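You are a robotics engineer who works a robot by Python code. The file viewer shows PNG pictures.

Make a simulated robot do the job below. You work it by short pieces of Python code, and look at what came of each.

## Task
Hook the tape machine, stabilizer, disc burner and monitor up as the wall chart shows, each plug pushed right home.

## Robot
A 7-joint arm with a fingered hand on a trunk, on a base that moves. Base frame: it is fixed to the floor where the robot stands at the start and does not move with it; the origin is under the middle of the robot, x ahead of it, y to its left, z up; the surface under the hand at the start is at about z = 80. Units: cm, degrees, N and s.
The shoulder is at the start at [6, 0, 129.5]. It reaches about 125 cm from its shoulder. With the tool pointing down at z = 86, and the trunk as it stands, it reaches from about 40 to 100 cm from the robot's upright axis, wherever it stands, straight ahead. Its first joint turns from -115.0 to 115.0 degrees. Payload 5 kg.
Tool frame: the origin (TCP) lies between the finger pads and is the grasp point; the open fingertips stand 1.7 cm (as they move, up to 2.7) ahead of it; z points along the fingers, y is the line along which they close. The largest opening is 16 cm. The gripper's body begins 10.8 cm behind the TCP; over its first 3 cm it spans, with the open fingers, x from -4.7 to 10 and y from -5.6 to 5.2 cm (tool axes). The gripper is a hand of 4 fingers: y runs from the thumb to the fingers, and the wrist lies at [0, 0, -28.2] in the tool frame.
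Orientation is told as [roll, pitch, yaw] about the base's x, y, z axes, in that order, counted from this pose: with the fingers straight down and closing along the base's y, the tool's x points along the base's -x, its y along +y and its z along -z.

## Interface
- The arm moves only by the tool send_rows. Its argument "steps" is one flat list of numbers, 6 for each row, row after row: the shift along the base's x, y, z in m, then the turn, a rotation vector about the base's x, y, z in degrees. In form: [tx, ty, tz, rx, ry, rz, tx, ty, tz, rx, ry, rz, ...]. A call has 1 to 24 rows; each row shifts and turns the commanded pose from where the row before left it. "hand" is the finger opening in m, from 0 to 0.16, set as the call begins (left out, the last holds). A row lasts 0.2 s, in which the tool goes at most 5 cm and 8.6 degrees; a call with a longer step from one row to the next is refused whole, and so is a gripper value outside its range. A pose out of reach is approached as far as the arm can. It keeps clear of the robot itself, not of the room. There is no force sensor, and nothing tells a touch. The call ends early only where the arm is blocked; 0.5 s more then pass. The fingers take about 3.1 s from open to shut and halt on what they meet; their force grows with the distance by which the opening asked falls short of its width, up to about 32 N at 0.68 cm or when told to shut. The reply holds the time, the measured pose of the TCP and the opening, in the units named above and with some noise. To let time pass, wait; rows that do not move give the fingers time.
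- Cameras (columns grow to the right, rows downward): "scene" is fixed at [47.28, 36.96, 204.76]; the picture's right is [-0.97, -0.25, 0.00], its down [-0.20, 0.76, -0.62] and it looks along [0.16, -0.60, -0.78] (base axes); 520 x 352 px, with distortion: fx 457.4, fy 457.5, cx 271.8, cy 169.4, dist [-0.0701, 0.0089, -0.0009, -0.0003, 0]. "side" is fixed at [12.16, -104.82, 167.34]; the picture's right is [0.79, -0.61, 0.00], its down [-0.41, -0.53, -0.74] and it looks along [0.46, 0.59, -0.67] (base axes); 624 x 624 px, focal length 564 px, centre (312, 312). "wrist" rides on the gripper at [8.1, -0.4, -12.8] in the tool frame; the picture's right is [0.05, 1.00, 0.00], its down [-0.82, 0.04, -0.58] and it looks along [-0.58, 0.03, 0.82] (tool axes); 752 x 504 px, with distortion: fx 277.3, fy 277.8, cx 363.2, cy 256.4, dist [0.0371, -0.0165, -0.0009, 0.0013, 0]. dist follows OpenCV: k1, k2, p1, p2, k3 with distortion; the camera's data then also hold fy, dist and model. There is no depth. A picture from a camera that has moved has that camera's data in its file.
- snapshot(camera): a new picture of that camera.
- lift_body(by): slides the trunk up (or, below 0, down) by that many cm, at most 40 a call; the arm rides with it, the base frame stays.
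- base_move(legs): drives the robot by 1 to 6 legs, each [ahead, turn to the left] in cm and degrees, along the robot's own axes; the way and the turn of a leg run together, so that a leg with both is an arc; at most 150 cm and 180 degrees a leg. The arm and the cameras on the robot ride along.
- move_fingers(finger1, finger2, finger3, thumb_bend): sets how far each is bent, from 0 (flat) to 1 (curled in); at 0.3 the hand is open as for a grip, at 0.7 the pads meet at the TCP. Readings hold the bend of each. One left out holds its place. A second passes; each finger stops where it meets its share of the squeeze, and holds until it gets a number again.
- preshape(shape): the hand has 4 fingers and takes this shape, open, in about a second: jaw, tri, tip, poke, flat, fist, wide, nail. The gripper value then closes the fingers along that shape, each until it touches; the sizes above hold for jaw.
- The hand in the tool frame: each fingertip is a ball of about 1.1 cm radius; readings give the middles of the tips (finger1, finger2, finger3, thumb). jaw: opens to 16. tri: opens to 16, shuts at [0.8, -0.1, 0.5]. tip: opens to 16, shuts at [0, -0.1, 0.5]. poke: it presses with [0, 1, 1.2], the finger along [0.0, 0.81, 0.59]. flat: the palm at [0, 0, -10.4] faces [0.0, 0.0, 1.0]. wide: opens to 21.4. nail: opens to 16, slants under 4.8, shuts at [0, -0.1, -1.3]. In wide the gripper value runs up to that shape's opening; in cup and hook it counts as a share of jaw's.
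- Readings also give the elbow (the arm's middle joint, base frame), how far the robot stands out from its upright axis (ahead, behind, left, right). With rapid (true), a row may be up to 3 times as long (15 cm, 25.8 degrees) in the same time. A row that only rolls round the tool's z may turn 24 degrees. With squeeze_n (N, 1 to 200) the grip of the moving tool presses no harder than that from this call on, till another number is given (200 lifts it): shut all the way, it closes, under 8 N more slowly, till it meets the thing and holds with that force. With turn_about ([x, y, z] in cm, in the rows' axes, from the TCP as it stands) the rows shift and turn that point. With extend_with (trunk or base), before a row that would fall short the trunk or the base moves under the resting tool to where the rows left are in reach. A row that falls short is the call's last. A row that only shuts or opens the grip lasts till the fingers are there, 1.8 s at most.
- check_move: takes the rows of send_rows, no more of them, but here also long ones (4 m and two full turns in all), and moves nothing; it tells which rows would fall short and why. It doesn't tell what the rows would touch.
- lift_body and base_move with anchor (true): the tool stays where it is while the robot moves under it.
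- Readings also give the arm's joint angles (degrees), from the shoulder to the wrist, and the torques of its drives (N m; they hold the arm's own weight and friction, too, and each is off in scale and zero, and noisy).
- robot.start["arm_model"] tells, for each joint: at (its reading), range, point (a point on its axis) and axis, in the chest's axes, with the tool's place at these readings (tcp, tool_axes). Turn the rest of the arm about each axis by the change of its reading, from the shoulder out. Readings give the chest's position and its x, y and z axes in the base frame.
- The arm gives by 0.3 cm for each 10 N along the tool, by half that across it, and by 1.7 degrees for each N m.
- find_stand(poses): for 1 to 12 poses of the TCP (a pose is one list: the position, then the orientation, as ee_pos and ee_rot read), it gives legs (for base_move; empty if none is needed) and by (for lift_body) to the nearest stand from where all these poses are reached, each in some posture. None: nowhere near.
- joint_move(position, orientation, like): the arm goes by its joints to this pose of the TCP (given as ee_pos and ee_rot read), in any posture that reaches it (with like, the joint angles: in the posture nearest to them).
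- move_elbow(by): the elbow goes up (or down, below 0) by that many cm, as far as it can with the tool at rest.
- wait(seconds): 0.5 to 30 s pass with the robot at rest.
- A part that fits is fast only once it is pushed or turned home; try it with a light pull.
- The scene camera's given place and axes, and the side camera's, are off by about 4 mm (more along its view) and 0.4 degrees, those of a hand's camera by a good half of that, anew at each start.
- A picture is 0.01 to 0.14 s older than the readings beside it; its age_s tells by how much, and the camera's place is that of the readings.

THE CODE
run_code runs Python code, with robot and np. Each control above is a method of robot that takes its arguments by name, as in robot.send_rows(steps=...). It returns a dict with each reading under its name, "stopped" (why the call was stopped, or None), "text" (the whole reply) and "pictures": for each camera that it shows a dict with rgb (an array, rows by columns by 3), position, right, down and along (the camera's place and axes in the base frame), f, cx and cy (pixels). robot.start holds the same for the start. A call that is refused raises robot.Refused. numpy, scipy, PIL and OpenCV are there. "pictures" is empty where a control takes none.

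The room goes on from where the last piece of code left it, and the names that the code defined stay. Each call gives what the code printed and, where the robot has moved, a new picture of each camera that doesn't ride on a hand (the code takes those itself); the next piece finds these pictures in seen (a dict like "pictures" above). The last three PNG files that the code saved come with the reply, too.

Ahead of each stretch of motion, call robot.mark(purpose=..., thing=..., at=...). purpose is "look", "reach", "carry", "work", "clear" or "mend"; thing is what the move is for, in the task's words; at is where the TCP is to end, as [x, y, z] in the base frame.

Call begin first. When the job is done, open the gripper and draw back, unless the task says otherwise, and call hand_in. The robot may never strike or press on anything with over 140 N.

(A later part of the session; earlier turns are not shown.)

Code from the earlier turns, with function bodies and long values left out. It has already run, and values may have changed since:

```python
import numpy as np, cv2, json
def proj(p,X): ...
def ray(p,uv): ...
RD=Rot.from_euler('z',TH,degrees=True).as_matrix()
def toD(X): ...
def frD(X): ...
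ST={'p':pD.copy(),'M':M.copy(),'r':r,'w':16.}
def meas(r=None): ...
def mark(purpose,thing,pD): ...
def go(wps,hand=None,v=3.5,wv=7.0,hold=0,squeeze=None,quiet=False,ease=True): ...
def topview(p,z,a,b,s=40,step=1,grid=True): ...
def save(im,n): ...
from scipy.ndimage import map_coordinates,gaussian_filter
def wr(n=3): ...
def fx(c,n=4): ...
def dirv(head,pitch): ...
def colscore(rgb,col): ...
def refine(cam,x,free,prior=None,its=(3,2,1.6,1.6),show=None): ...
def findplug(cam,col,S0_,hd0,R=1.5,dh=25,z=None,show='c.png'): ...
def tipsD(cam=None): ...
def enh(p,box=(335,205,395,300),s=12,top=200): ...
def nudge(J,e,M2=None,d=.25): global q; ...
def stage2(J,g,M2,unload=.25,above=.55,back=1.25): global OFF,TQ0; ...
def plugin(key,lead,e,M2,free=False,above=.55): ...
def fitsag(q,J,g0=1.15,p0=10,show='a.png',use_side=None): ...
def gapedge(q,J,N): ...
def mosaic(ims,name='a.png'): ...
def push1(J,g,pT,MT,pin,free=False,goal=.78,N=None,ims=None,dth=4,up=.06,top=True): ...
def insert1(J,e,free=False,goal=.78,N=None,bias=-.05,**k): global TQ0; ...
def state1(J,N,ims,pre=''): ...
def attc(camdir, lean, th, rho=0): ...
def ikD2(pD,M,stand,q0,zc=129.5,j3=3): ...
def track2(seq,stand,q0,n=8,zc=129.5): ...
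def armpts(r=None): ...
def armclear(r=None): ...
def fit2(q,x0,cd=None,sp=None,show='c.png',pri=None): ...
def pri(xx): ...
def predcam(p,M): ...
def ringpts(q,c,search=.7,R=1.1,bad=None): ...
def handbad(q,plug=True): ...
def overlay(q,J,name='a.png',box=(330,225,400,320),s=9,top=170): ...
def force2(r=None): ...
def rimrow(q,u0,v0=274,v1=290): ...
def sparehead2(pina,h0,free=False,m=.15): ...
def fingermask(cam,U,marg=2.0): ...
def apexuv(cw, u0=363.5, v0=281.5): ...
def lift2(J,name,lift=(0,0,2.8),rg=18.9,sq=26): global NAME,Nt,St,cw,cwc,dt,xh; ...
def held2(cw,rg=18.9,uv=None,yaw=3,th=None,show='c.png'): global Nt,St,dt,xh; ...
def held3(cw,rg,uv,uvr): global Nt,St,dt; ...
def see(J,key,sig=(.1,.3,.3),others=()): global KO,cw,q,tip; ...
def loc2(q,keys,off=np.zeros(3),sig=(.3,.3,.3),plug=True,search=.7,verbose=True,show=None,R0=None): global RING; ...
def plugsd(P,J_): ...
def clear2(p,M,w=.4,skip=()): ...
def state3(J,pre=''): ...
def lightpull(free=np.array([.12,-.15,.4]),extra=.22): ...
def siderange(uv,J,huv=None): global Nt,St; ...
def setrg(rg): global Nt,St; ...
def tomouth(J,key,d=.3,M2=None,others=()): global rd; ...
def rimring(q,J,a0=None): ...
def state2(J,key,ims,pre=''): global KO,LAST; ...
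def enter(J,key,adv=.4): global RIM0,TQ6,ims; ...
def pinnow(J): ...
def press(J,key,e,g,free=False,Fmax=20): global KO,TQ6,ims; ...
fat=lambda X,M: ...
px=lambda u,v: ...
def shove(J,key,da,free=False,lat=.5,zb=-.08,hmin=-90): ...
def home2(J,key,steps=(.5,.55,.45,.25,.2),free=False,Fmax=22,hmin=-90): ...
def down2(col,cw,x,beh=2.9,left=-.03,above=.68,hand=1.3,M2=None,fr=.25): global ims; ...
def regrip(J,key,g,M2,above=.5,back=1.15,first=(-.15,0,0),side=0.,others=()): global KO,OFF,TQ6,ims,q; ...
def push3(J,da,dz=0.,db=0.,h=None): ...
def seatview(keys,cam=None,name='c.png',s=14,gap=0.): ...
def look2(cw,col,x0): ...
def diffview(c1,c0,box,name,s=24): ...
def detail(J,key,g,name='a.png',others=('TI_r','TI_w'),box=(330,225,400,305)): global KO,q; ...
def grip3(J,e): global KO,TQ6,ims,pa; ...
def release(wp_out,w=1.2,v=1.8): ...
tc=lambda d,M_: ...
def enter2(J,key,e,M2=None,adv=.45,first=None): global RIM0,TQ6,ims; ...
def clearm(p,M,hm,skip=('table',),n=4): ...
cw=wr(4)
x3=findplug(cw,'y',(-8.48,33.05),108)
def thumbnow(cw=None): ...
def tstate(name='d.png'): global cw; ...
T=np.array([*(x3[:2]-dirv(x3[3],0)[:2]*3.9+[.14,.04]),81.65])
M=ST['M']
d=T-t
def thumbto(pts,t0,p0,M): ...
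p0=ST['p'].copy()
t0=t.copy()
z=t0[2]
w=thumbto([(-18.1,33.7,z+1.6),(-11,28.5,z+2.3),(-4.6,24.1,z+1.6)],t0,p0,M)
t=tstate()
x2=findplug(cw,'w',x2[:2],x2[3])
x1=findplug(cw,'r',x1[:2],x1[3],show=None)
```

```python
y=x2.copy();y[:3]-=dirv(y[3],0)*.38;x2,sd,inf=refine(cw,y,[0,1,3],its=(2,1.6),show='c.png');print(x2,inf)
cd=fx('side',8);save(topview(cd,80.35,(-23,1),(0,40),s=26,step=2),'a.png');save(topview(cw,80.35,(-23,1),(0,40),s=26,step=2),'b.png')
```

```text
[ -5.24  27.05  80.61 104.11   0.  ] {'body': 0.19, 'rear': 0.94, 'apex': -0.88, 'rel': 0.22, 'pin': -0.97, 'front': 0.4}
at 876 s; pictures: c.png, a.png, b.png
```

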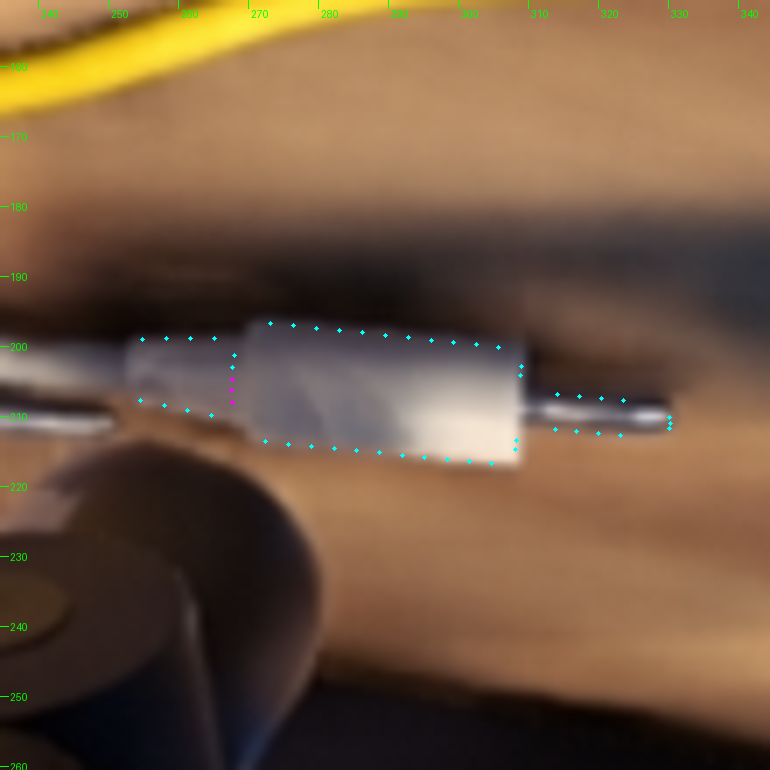

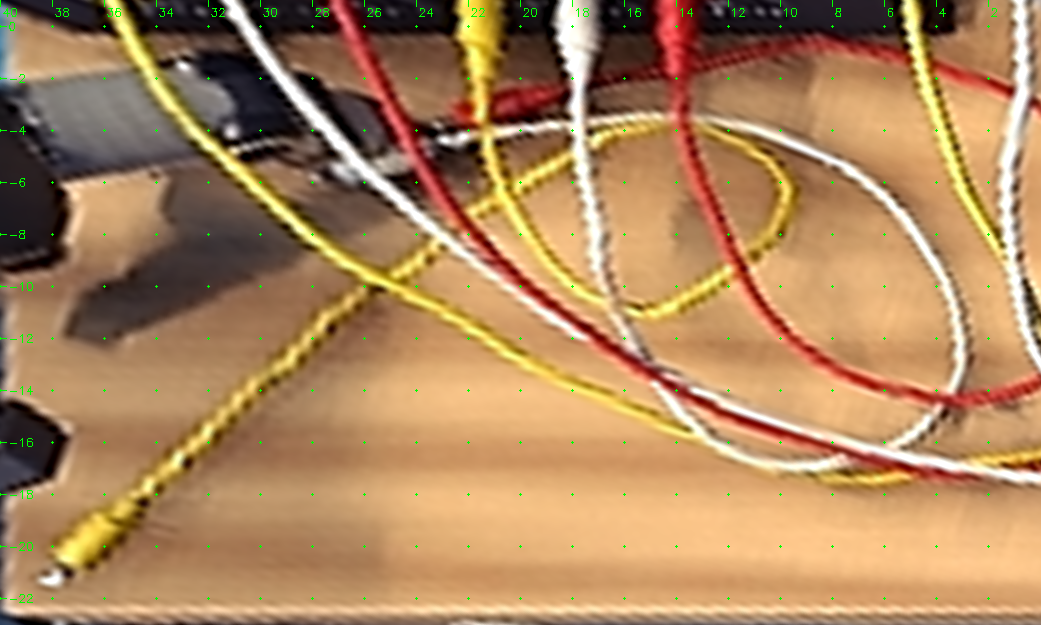

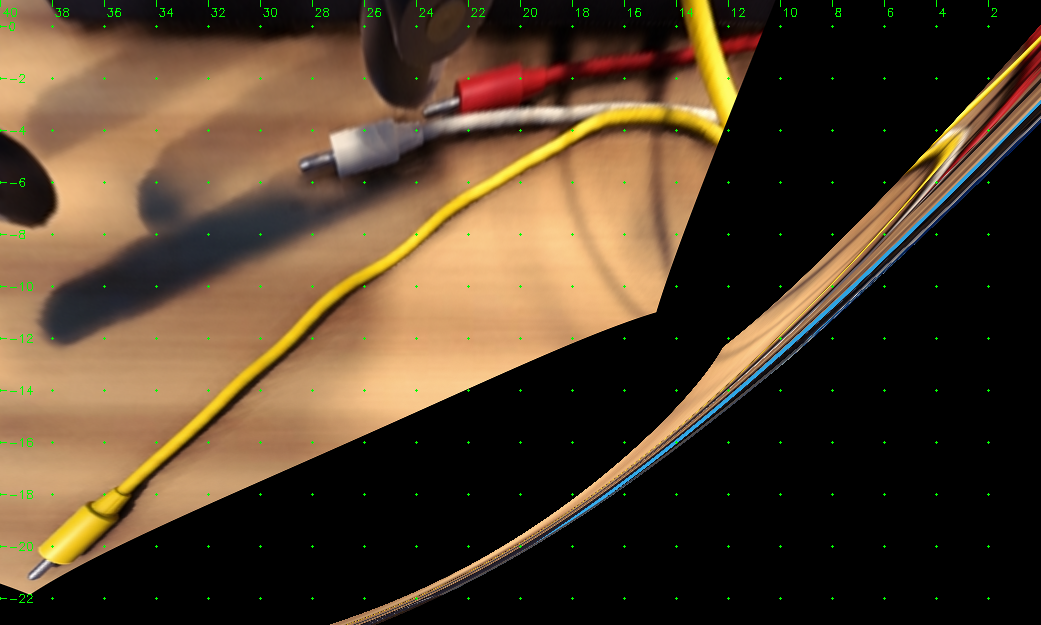

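```python
t=tipsD(cw)[3];T=np.array([*(x2[:2]-dirv(x2[3],0)[:2]*3.1+[.0,.0]),81.78]);d=T-t;print(d)
TQ6=np.array(ST['r']['joint torques'])[:6]
mark('work',"lead 2's white plug: slide it clear of the panel",ST['p']+[-9,7,-1.5])
go([(ST['p']+d*[1,1,.4],M),(ST['p']+d,M)],v=.5,quiet=True);t=tstate('a.png')
p0=ST['p'].copy();t0=t.copy();z=t0[2]
go(thumbto([(-6,24.5,z),(-8,24.9,z)],t0,p0,M),v=.8,quiet=True);t=tstate()
```

```text
[ 0.25 -0.34 -1.48]
thumb [-4.5  23.79 82.01] F [-1.5  0.7 -0.5] tip [0.03, -6.23, 0.4] err [ 0.19 -0.09  0.75]
thumb [-7.96 24.93 81.34] F [-2.2 -0.8  1.8] tip [0.01, -6.22, 0.56] err [ 0.11 -0.12  0.42]
at 880 s; pictures: scene, side, a.png, d.png
```

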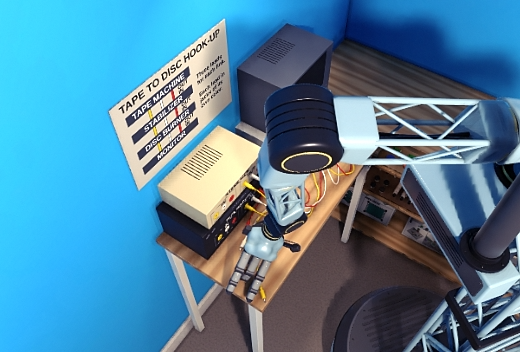

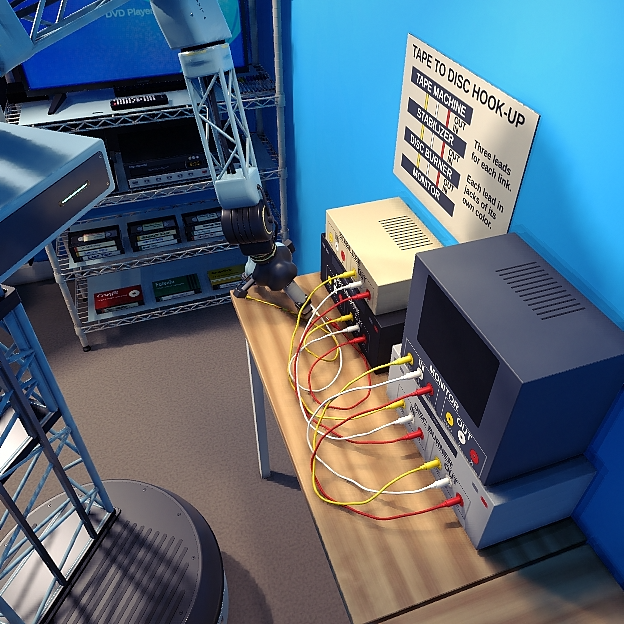

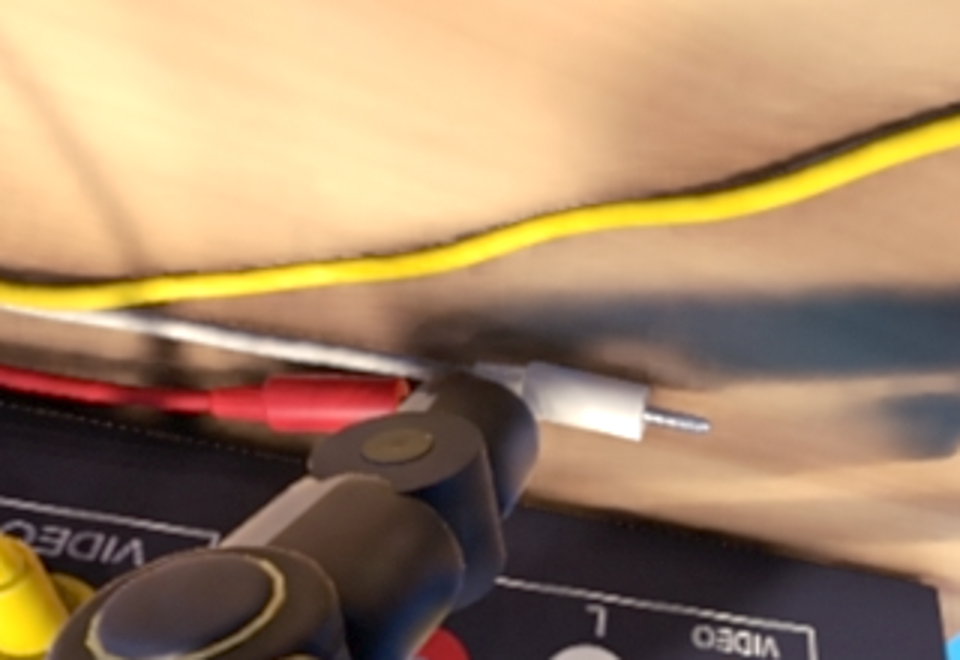

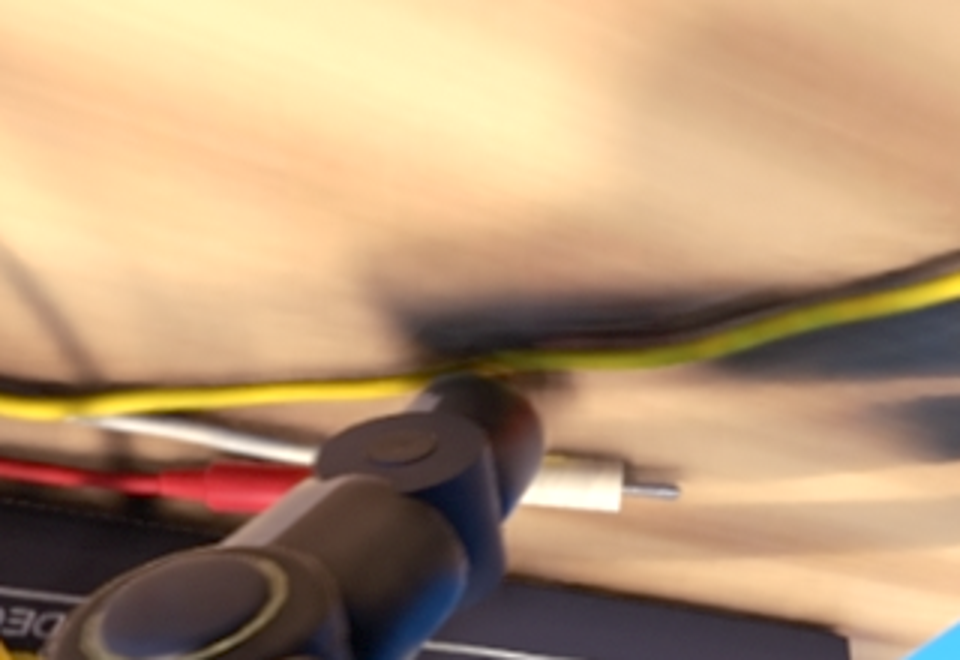

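```python
p0=ST['p'].copy();t0=t.copy();z=t0[2]+.05
mark('mend',"lead 3's cord: push it aside",p0+[-7.4,.4,0])
go(thumbto([(-11,25.1,z),(-15.3,25.3,z)],t0,p0,M),v=1.3,quiet=True);t=tstate('a.png')
w=thumbto([(-14.3,25.3,z+1.5),(-8,25.3,z+2.2),(-3.35,25.4,z+1.6)],t0,p0,M)
mark('reach',"lead 2's white plug",w[-1][0]);go(w,v=2.,quiet=True);t=tstate()
x2,sd,inf=refine(cw,x2,[0,1,3],its=(4,3,2,1.6),show='c.png');print(x2,inf)
```

```text
thumb [-15.14  25.47  81.76] F [-3.8 -2.   4.6] tip [-0.02, -6.35, 0.41] err [ 0.2  -0.08  0.56]
thumb [-3.39 25.33 83.37] F [-0.4  0.   2.2] tip [-0.02, -6.35, 0.41] err [0.12 0.   0.57]
[ -5.27  26.99  80.61 105.21   0.  ] {'body': 0.66, 'rear': -0.18, 'apex': -0.14, 'rel': -0.69, 'pin': 0.61, 'front': 0.81}
at 884 s; pictures: scene, side, a.png, d.png, c.png
```

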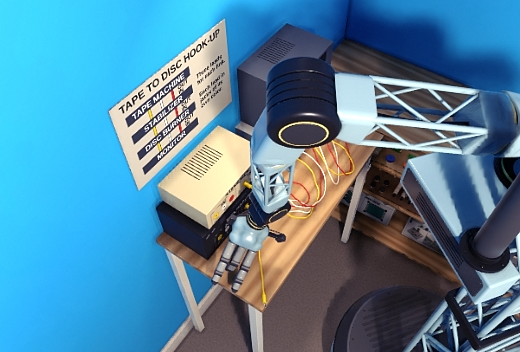

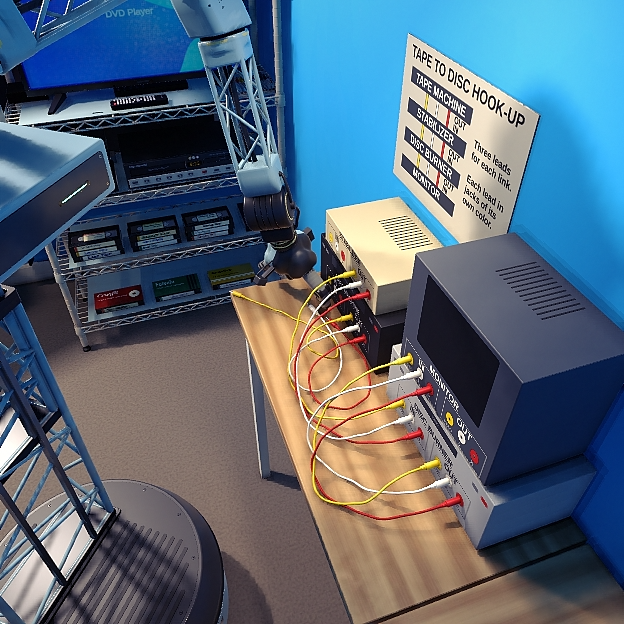

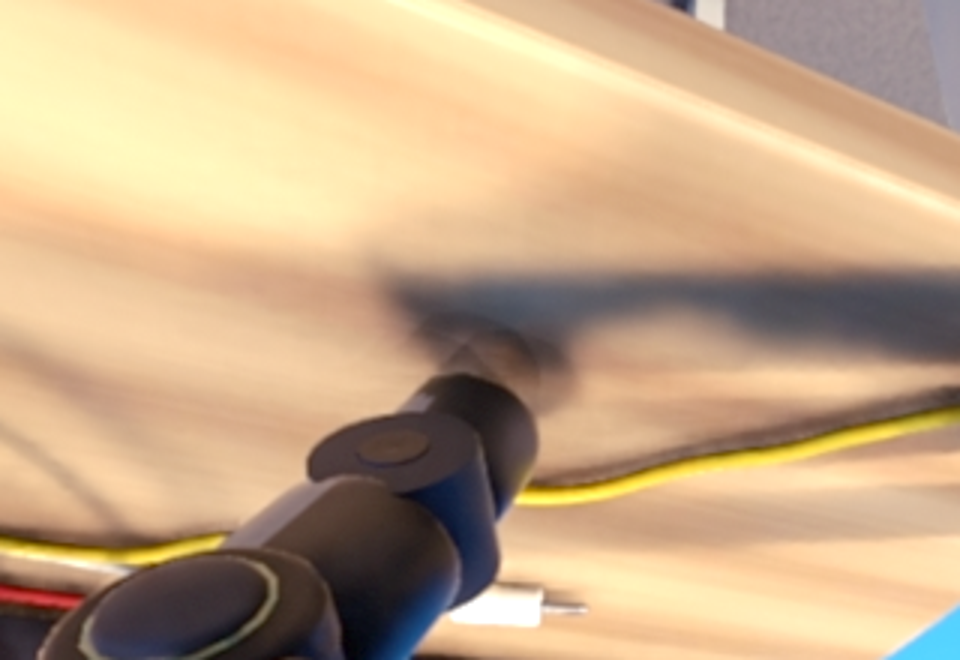

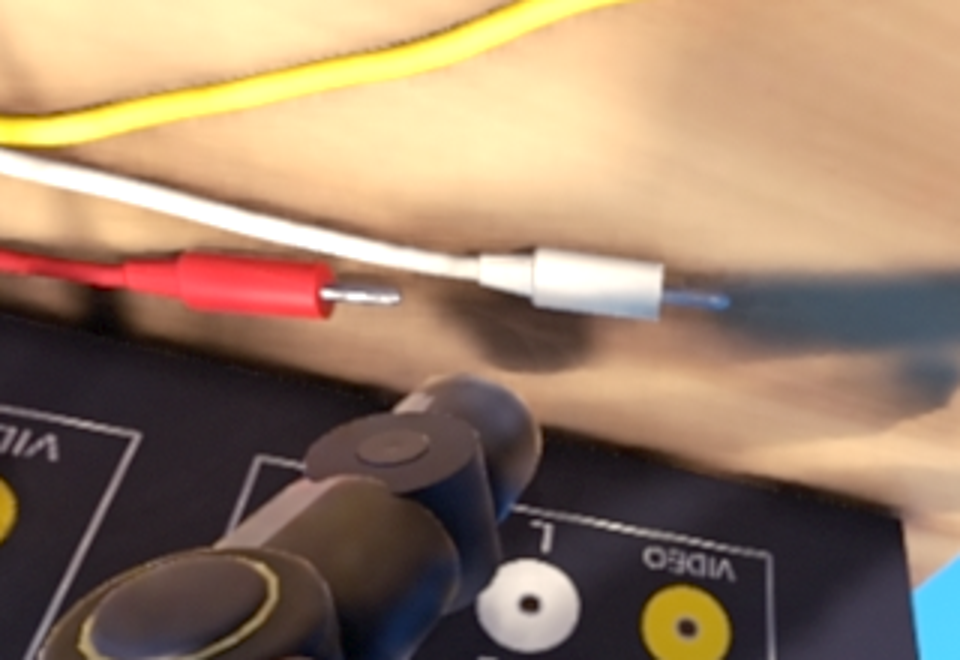

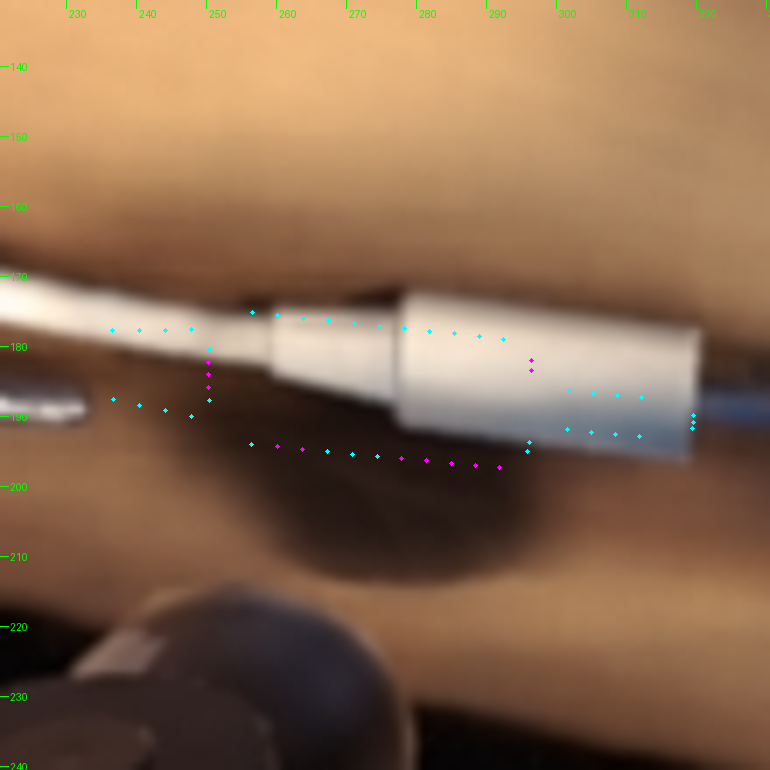

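```python
cd=fx('side',8);cs=fx('scene',8)
save(topview(cd,80.45,(-24,1),(0,42),s=24,step=2),'a.png');save(topview(cs,80.45,(-24,1),(0,42),s=24,step=2),'b.png');save(topview(cw,80.45,(-24,1),(0,42),s=24,step=2),'d.png')
x2=findplug(cw,'w',(-5.8,28.3),105,show=None);x1=findplug(cw,'r',x1[:2],x1[3],show=None);print(x2,x1)
```

```text
plug w [ -5.87  28.26  80.61 102.28   0.  ] score 0.86 {'body': -0.07, 'rear': -0.97, 'apex': -0.42, 'rel': -0.16, 'pin': -0.33, 'front': 0.0}
plug r [ -3.29  22.34  80.61 104.65   0.  ] score 0.74 {'body': -0.58, 'apex': -0.43, 'rel': -0.54, 'pin': -0.56, 'front': 0.19}
[ -5.87  28.26  80.61 102.28   0.  ] [ -3.29  22.34  80.61 104.65   0.  ]
at 884 s; pictures: a.png, b.png, d.png
```

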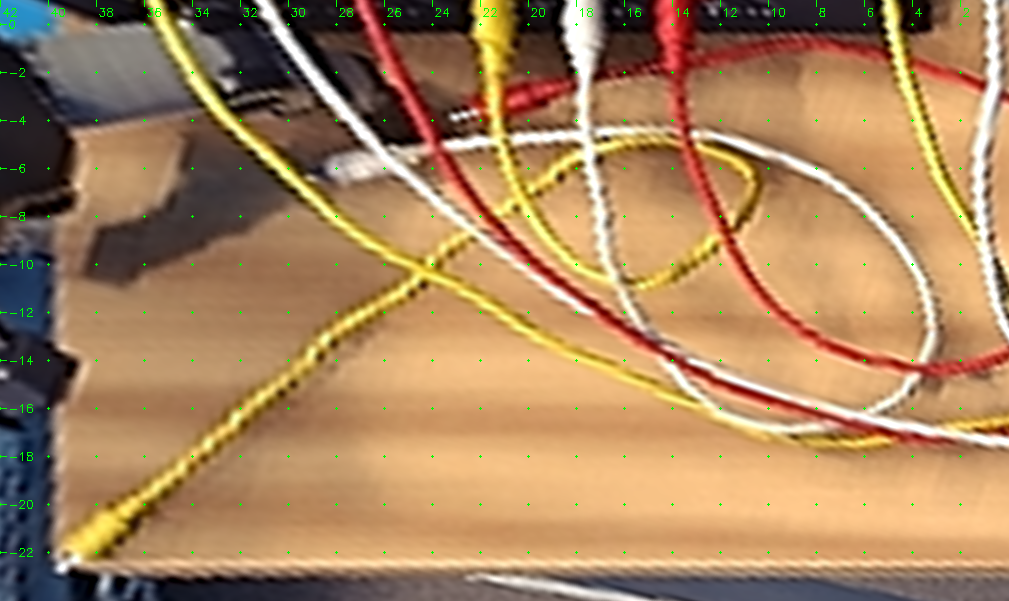

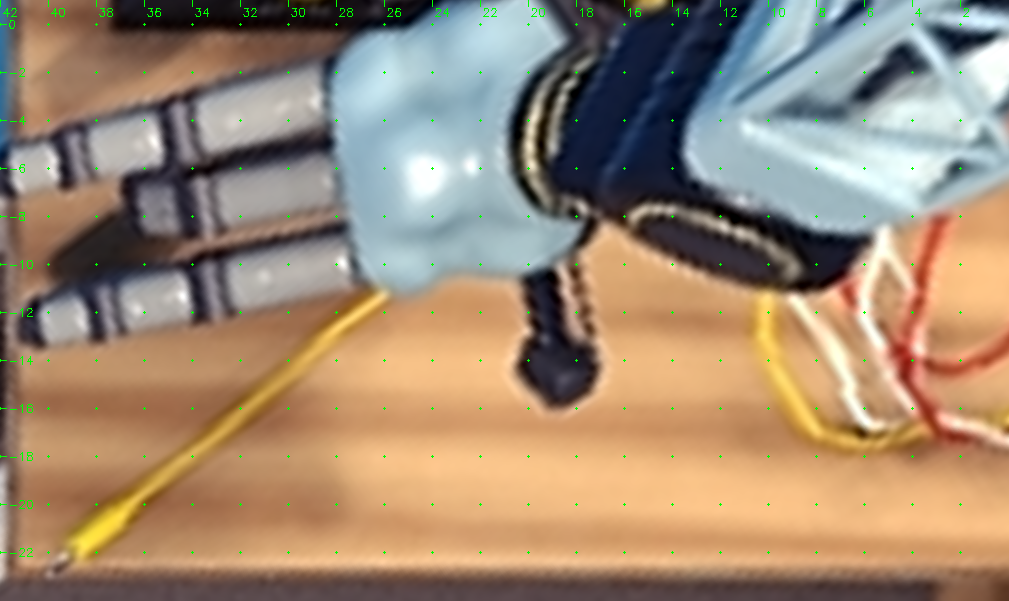

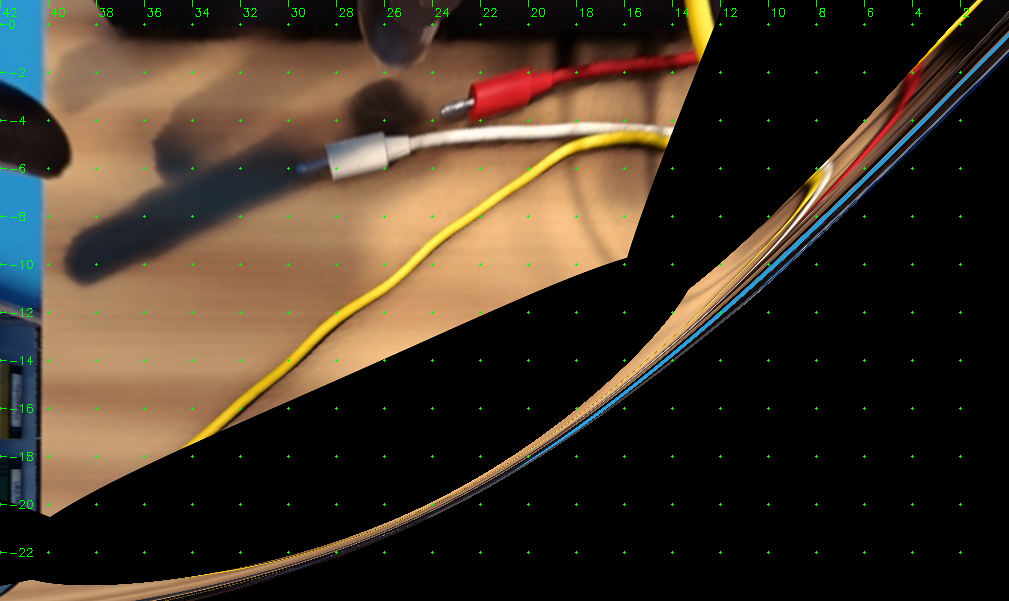

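```python
TH=np.array([0,-6.3,.45])
def tcmd(a,b,z,M_=None):
    M_=ST['M'] if M_ is None else M_;return (np.array([a-.12,b+.1,z])-M_@TH,M_)
def cordat(cam,col,P,hd,z=80.35,R=2.0):
    # centre of a cord across its run near P
    d=dirv(hd,0);n=np.array([-d[1],d[0],0]);s=np.arange(-R,R,.02);v=0
    for k in (-.4,0,.4):
        U=np.array([proj(cam,frD(np.array([P[0],P[1],z])+d*k+n*u))[0] for u in s]);im=np.stack([map_coordinates(cam['rgb'][...,c].astype(float),[U[:,1],U[:,0]],order=1) for c in range(3)],-1)
        v=v+colscore(im[None].astype(np.uint8),col)[0]
    v=np.convolve(v,np.ones(21)/21,'same');i=v.argmax();w=np.clip(v-v[i]*.6,0,None)*(abs(s-s[i])<.6);return np.array([P[0],P[1],z])+n*(w@s/w.sum()),v[i]/3
Y=cordat(cw,'y',(-15.3,31.4),130);print(Y,ST['p']+M@TH)
w=[tcmd(-9,28.3,83.0),tcmd(Y[0][0],Y[0][1],82.3)]
mark('mend',"lead 3's cord: draw its plug back from the desk's corner",tcmd(-12.2,27.7,81)[0]);go(w,v=2.,quiet=True);t=tstate('a.png')
Y2=cordat(cw,'y',Y[0][:2]-dirv(130,0)[:2]*.0,130);print(Y2)
```

```text
(array([-15.26,  31.43,  80.35]), np.float64(0.9986915486915485)) [-3.53 25.51 82.72]
thumb [-15.26  31.5   82.82] F [-2.  -1.1  2.1] tip [-0.02, -6.35, 0.41] err [ 0.06 -0.12  0.32]
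(array([-14.97,  31.68,  80.35]), np.float64(0.05281174875450793))
at 886 s; pictures: scene, side, a.png
```

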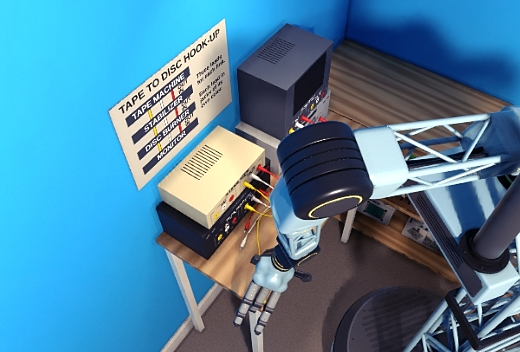

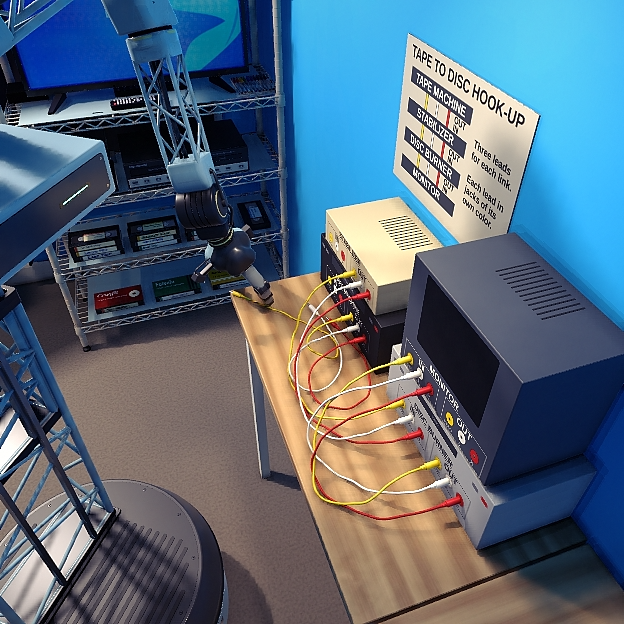

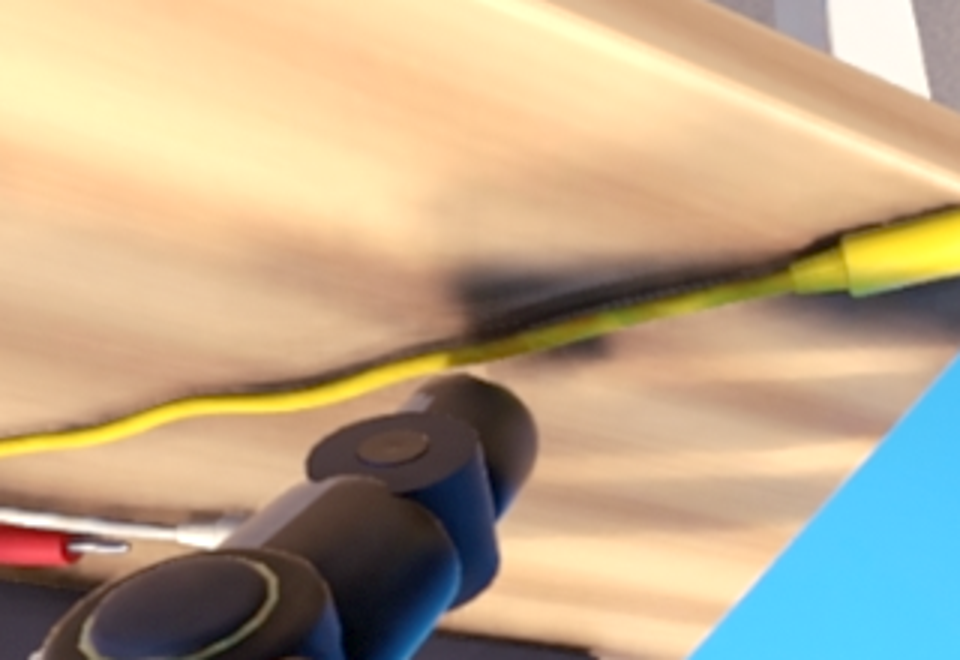

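```python
def ondesk(cam,uv,z=80.35): r=RD.T@ray(cam,uv);C=toD(cam['position']);return C+r*(z-C[2])/r[2]
Yc=ondesk(cw,(262,206.3));print(Yc,t)
c=ST['p']+M@TH;d=np.r_[Yc[:2]+[.1,.05]-t[:2],80.98-c[2]];print(d)
TQ6=np.array(ST['r']['joint torques'])[:6];p1=ST['p']+d;u=-dirv(130,0)
go([(ST['p']+d*[1,1,.4],M),(p1,M)],v=.5,quiet=True);t=tstate('a.png')
go([(p1+u*2,M),(p1+u*5,M)],v=1.,quiet=True);t=tstate()
```

```text
[-15.18  31.56  80.35] [-15.26  31.5   82.82]
[ 0.18  0.11 -1.32]
thumb [-15.    31.58  81.58] F [ 0.4  0.2 -3.2] tip [-0.02, -6.35, 0.41] err [ 0.07 -0.14  0.55]
thumb [-11.75  27.78  81.65] F [-0.4 -1.4  1.2] tip [-0.02, -6.35, 0.41] err [ 0.22 -0.08  0.64]
at 889 s; pictures: scene, side, a.png, d.png
```

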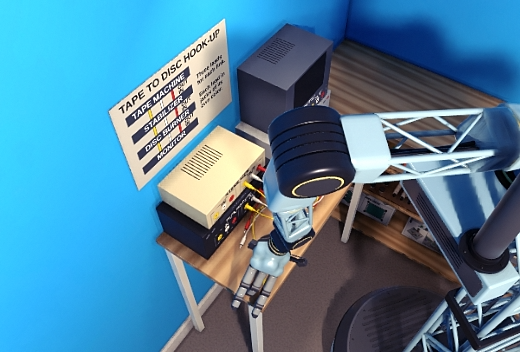

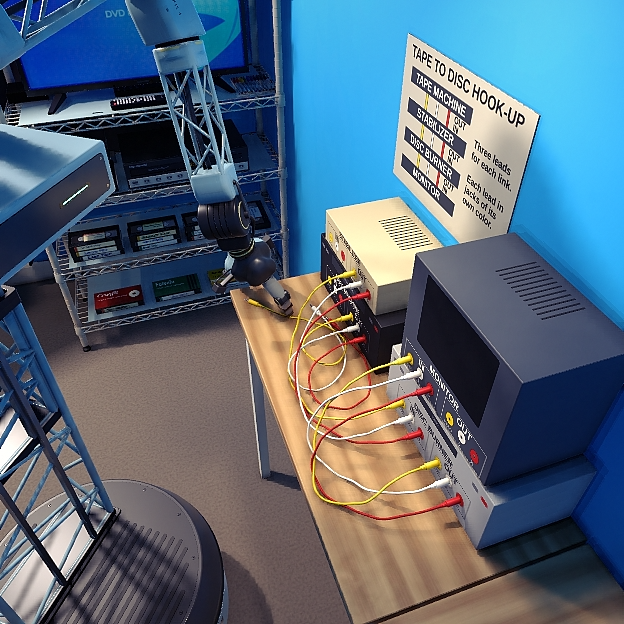

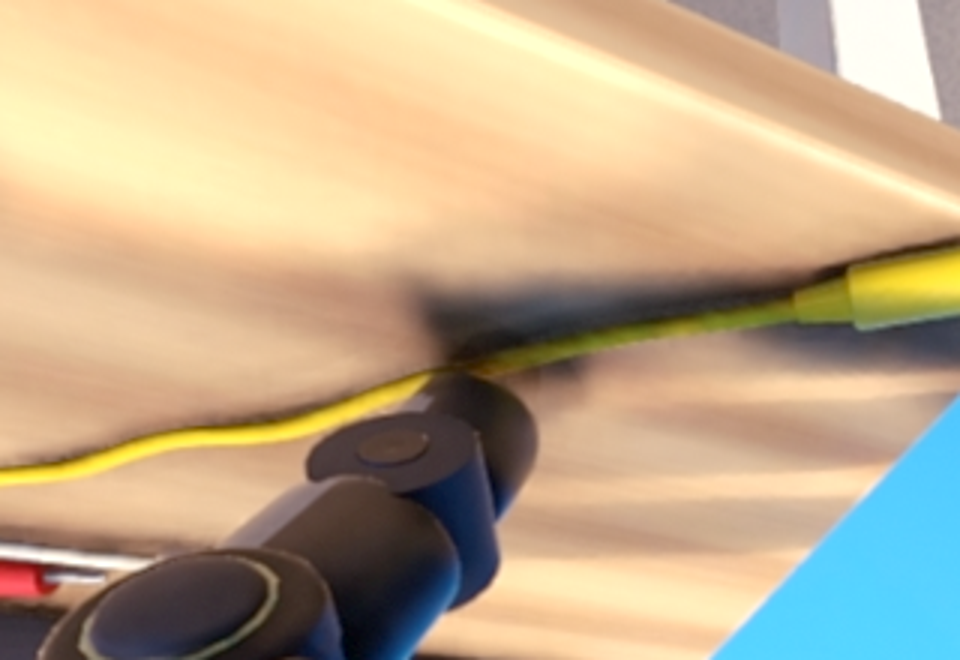

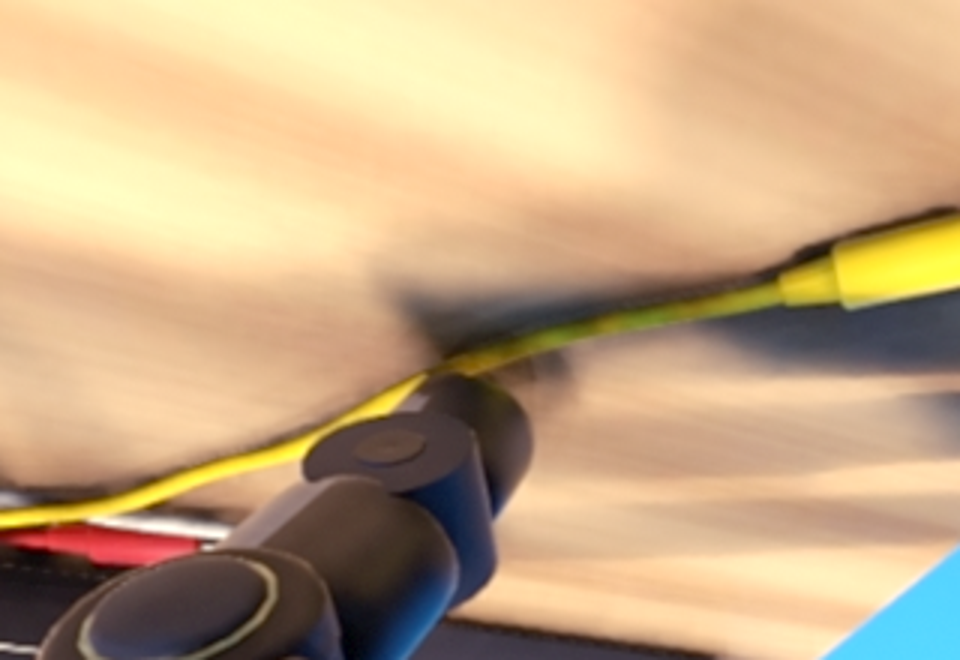

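```python
c=ST['p']+M@TH
w=[(ST['p']+[.3,-.1,1.3],M),tcmd(-8,26,82.8),tcmd(-4.8,24.6,82.3)]
mark('reach',"lead 2's white plug",w[-1][0]);go(w,v=1.8,quiet=True);t=tstate()
cd=fx('side',8);save(topview(cd,80.45,(-24,1),(0,42),s=24,step=2),'a.png');save(topview(cw,80.45,(-24,1),(0,42),s=24,step=2),'b.png')
x2=findplug(cw,'w',x2[:2],x2[3],show=None,R=2);x1=findplug(cw,'r',x1[:2],x1[3],show=None)
```

```text
thumb [-4.8  24.75 82.89] F [1.8 1.  0.3] tip [-0.06, -6.31, 0.4] err [-0.05 -0.1   0.45]
plug w [ -5.43  27.54  80.61 103.15   0.  ] score 0.58 {'body': 0.11, 'rear': 0.92, 'apex': -0.09, 'rel': 0.18, 'pin': -0.53, 'front': 0.31}
plug r [ -3.31  22.4   80.61 102.45   0.  ] score 0.75 {'body': -0.46, 'rear': 0.85, 'apex': 0.64, 'rel': -0.06, 'pin': -0.58, 'front': -0.3}
at 891 s; pictures: scene, side, d.png, a.png, b.png
```

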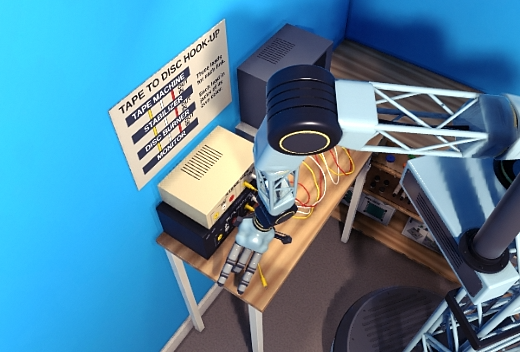

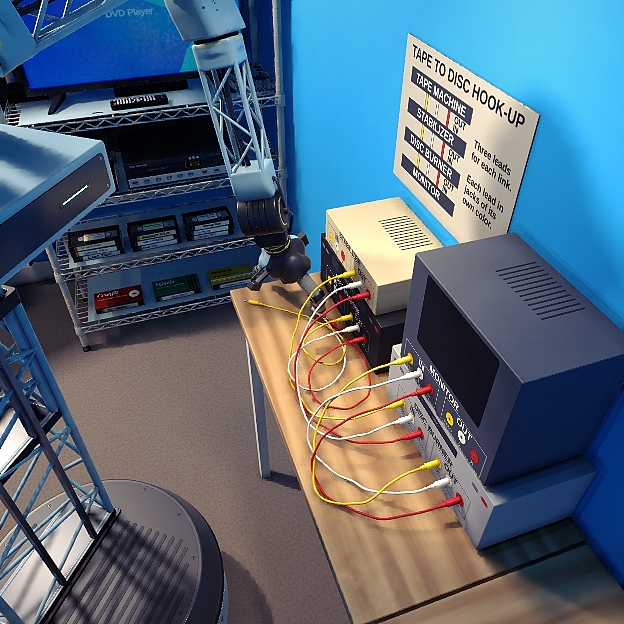

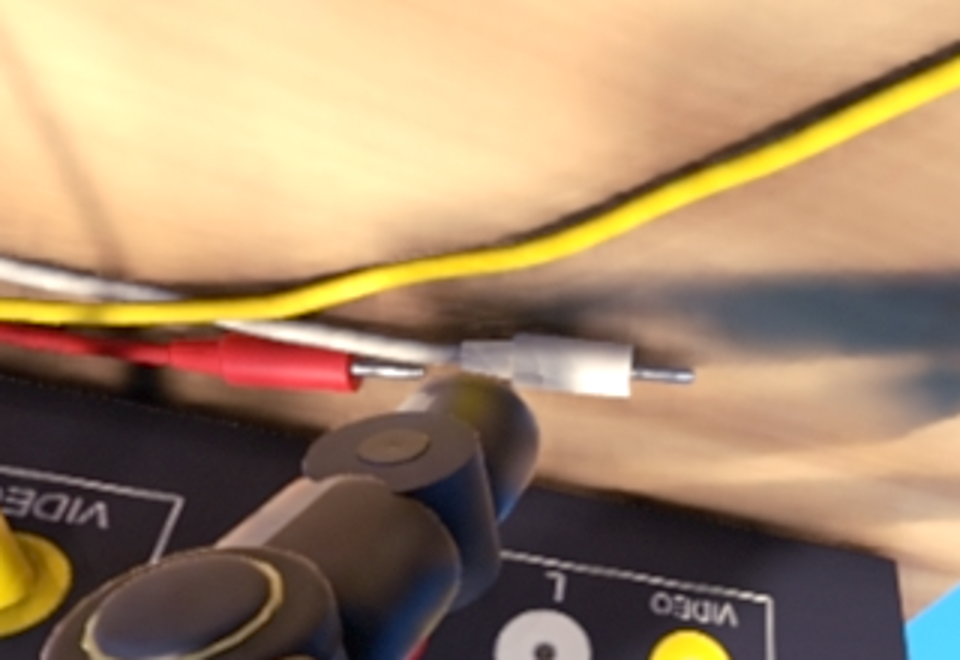

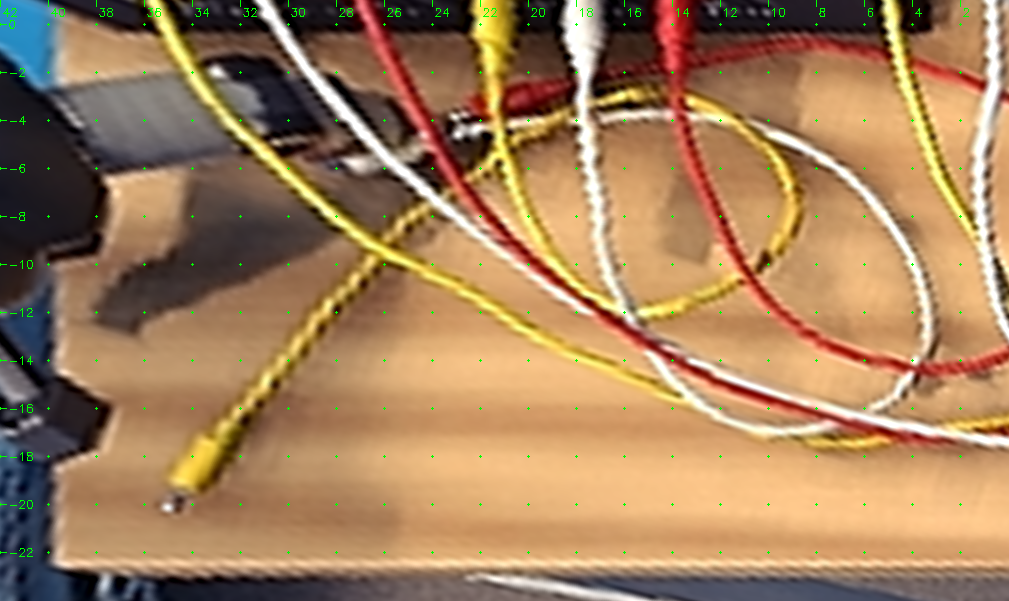

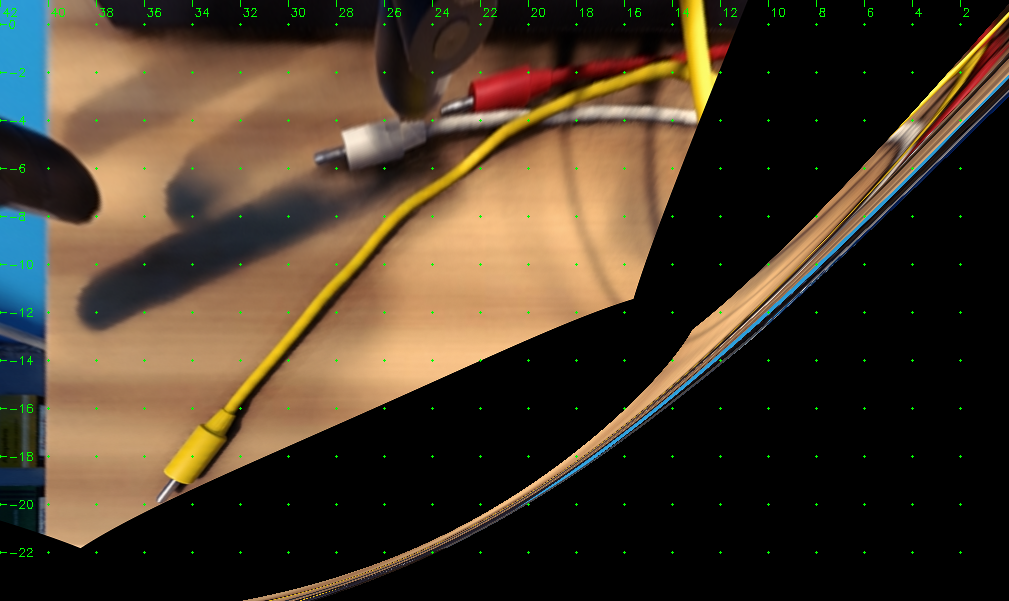

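```python
Yc=ondesk(cw,(100+462/3-.5,90+354/3-.5),80.58);print('relief end',Yc,t)
c=ST['p']+M@TH;u=dirv(103,0);d=np.r_[Yc[:2]+[.05,.05]-t[:2],81.0-c[2]];print(d)
TQ6=np.array(ST['r']['joint torques'])[:6];p1=ST['p']+d
mark('work',"lead 2's white plug: slide it left along the panel",p1+u*10.5)
go([(ST['p']+d*[1,1,.4],M),(p1,M)],v=.5,quiet=True);t=tstate('a.png')
go([(p1+u*1.5,M),(p1+u*3.5,M)],v=.9,quiet=True);t=tstate()
```

```text
relief end [-4.65 24.31 80.58] [-4.8  24.75 82.89]
[ 0.2  -0.39 -1.3 ]
thumb [-4.5  24.08 81.71] F [-0.4  0.5 -3.7] tip [-0.01, -6.44, 0.41] err [ 0.09 -0.18  0.69]
thumb [-5.41 27.25 81.83] F [-0.9  1.7 -2.3] tip [-0.01, -6.44, 0.41] err [ 0.21 -0.29  0.63]
at 894 s; pictures: scene, side, a.png, d.png
```

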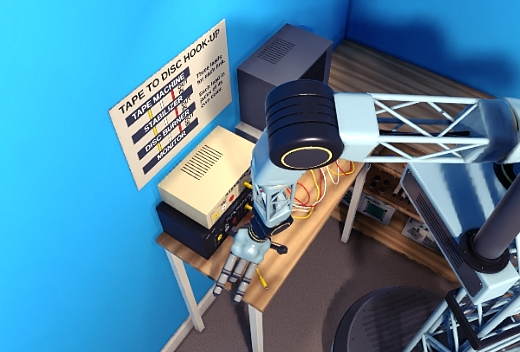

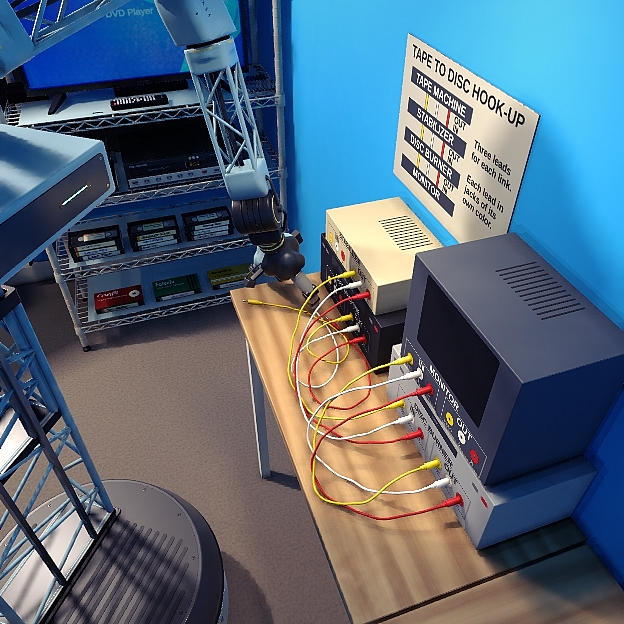

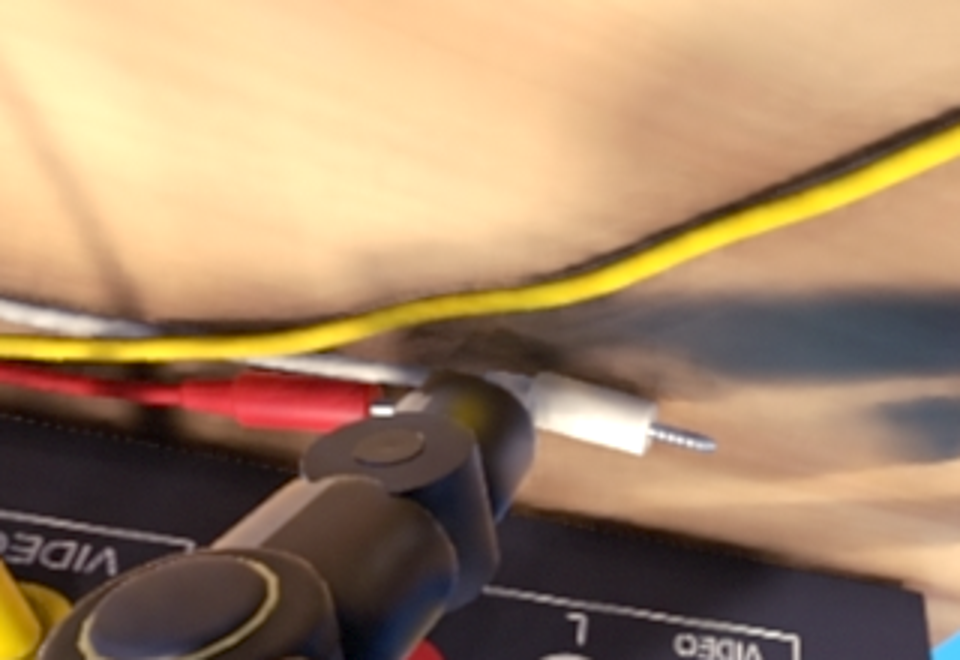

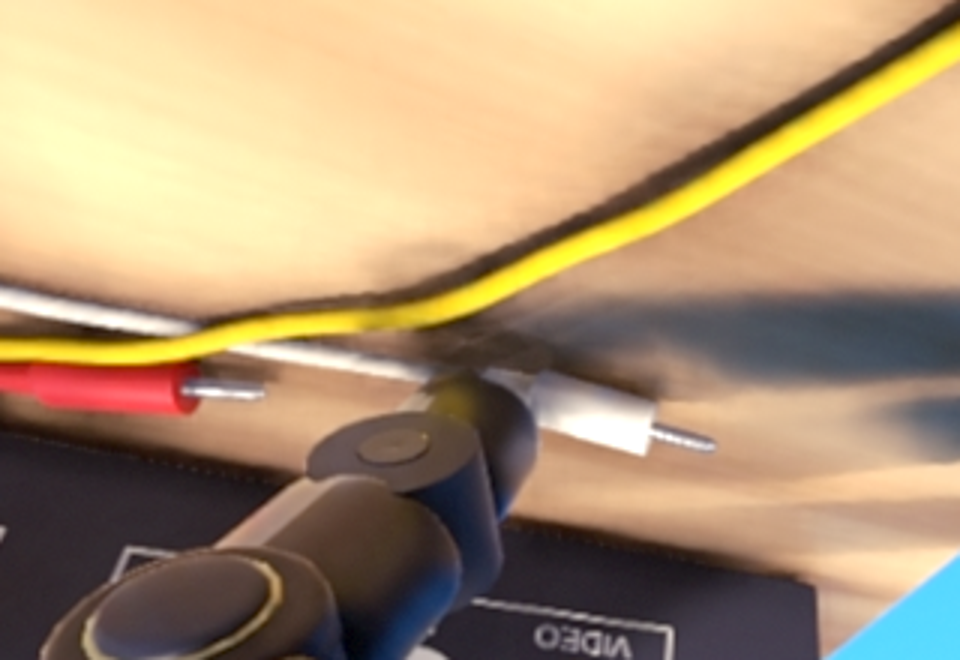

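```python
p1=ST['p'].copy()
go([(p1+[-1.6,3,0],M),(p1+[-3.8,7,0],M)],v=1.1,quiet=True);t=tstate('a.png')
w=[(ST['p']+[.1,-.3,1.4],M),tcmd(-6,28,83.0),tcmd(-3.6,22.6,82.5)]
mark('reach',"lead 1's red plug",w[-1][0]);go(w,v=1.8,quiet=True);t=tstate()
cd=fx('side',8);save(np.vstack([topview(cd,80.45,(-24,1),(0,42),s=22,step=2),topview(cw,80.45,(-24,1),(0,42),s=22,step=2)]),'b.png')
x1=findplug(cw,'r',x1[:2],x1[3],show=None)
```

```text
thumb [-9.17 34.43 81.86] F [-0.9  1.5 -3.2] tip [0.03, -6.38, 0.31] err [ 0.17 -0.2   0.72]
thumb [-3.5  22.33 83.11] F [-0.4 -0.3 -0.3] tip [0.03, -6.38, 0.31] err [ 0.27 -0.1   0.35]
plug r [ -2.87  21.3   80.61 104.42   0.  ] score 0.73 {'body': -0.11, 'apex': -0.05, 'rel': 0.25, 'pin': 0.65, 'front': 0.4}
at 899 s; pictures: scene, side, a.png, d.png, b.png
```

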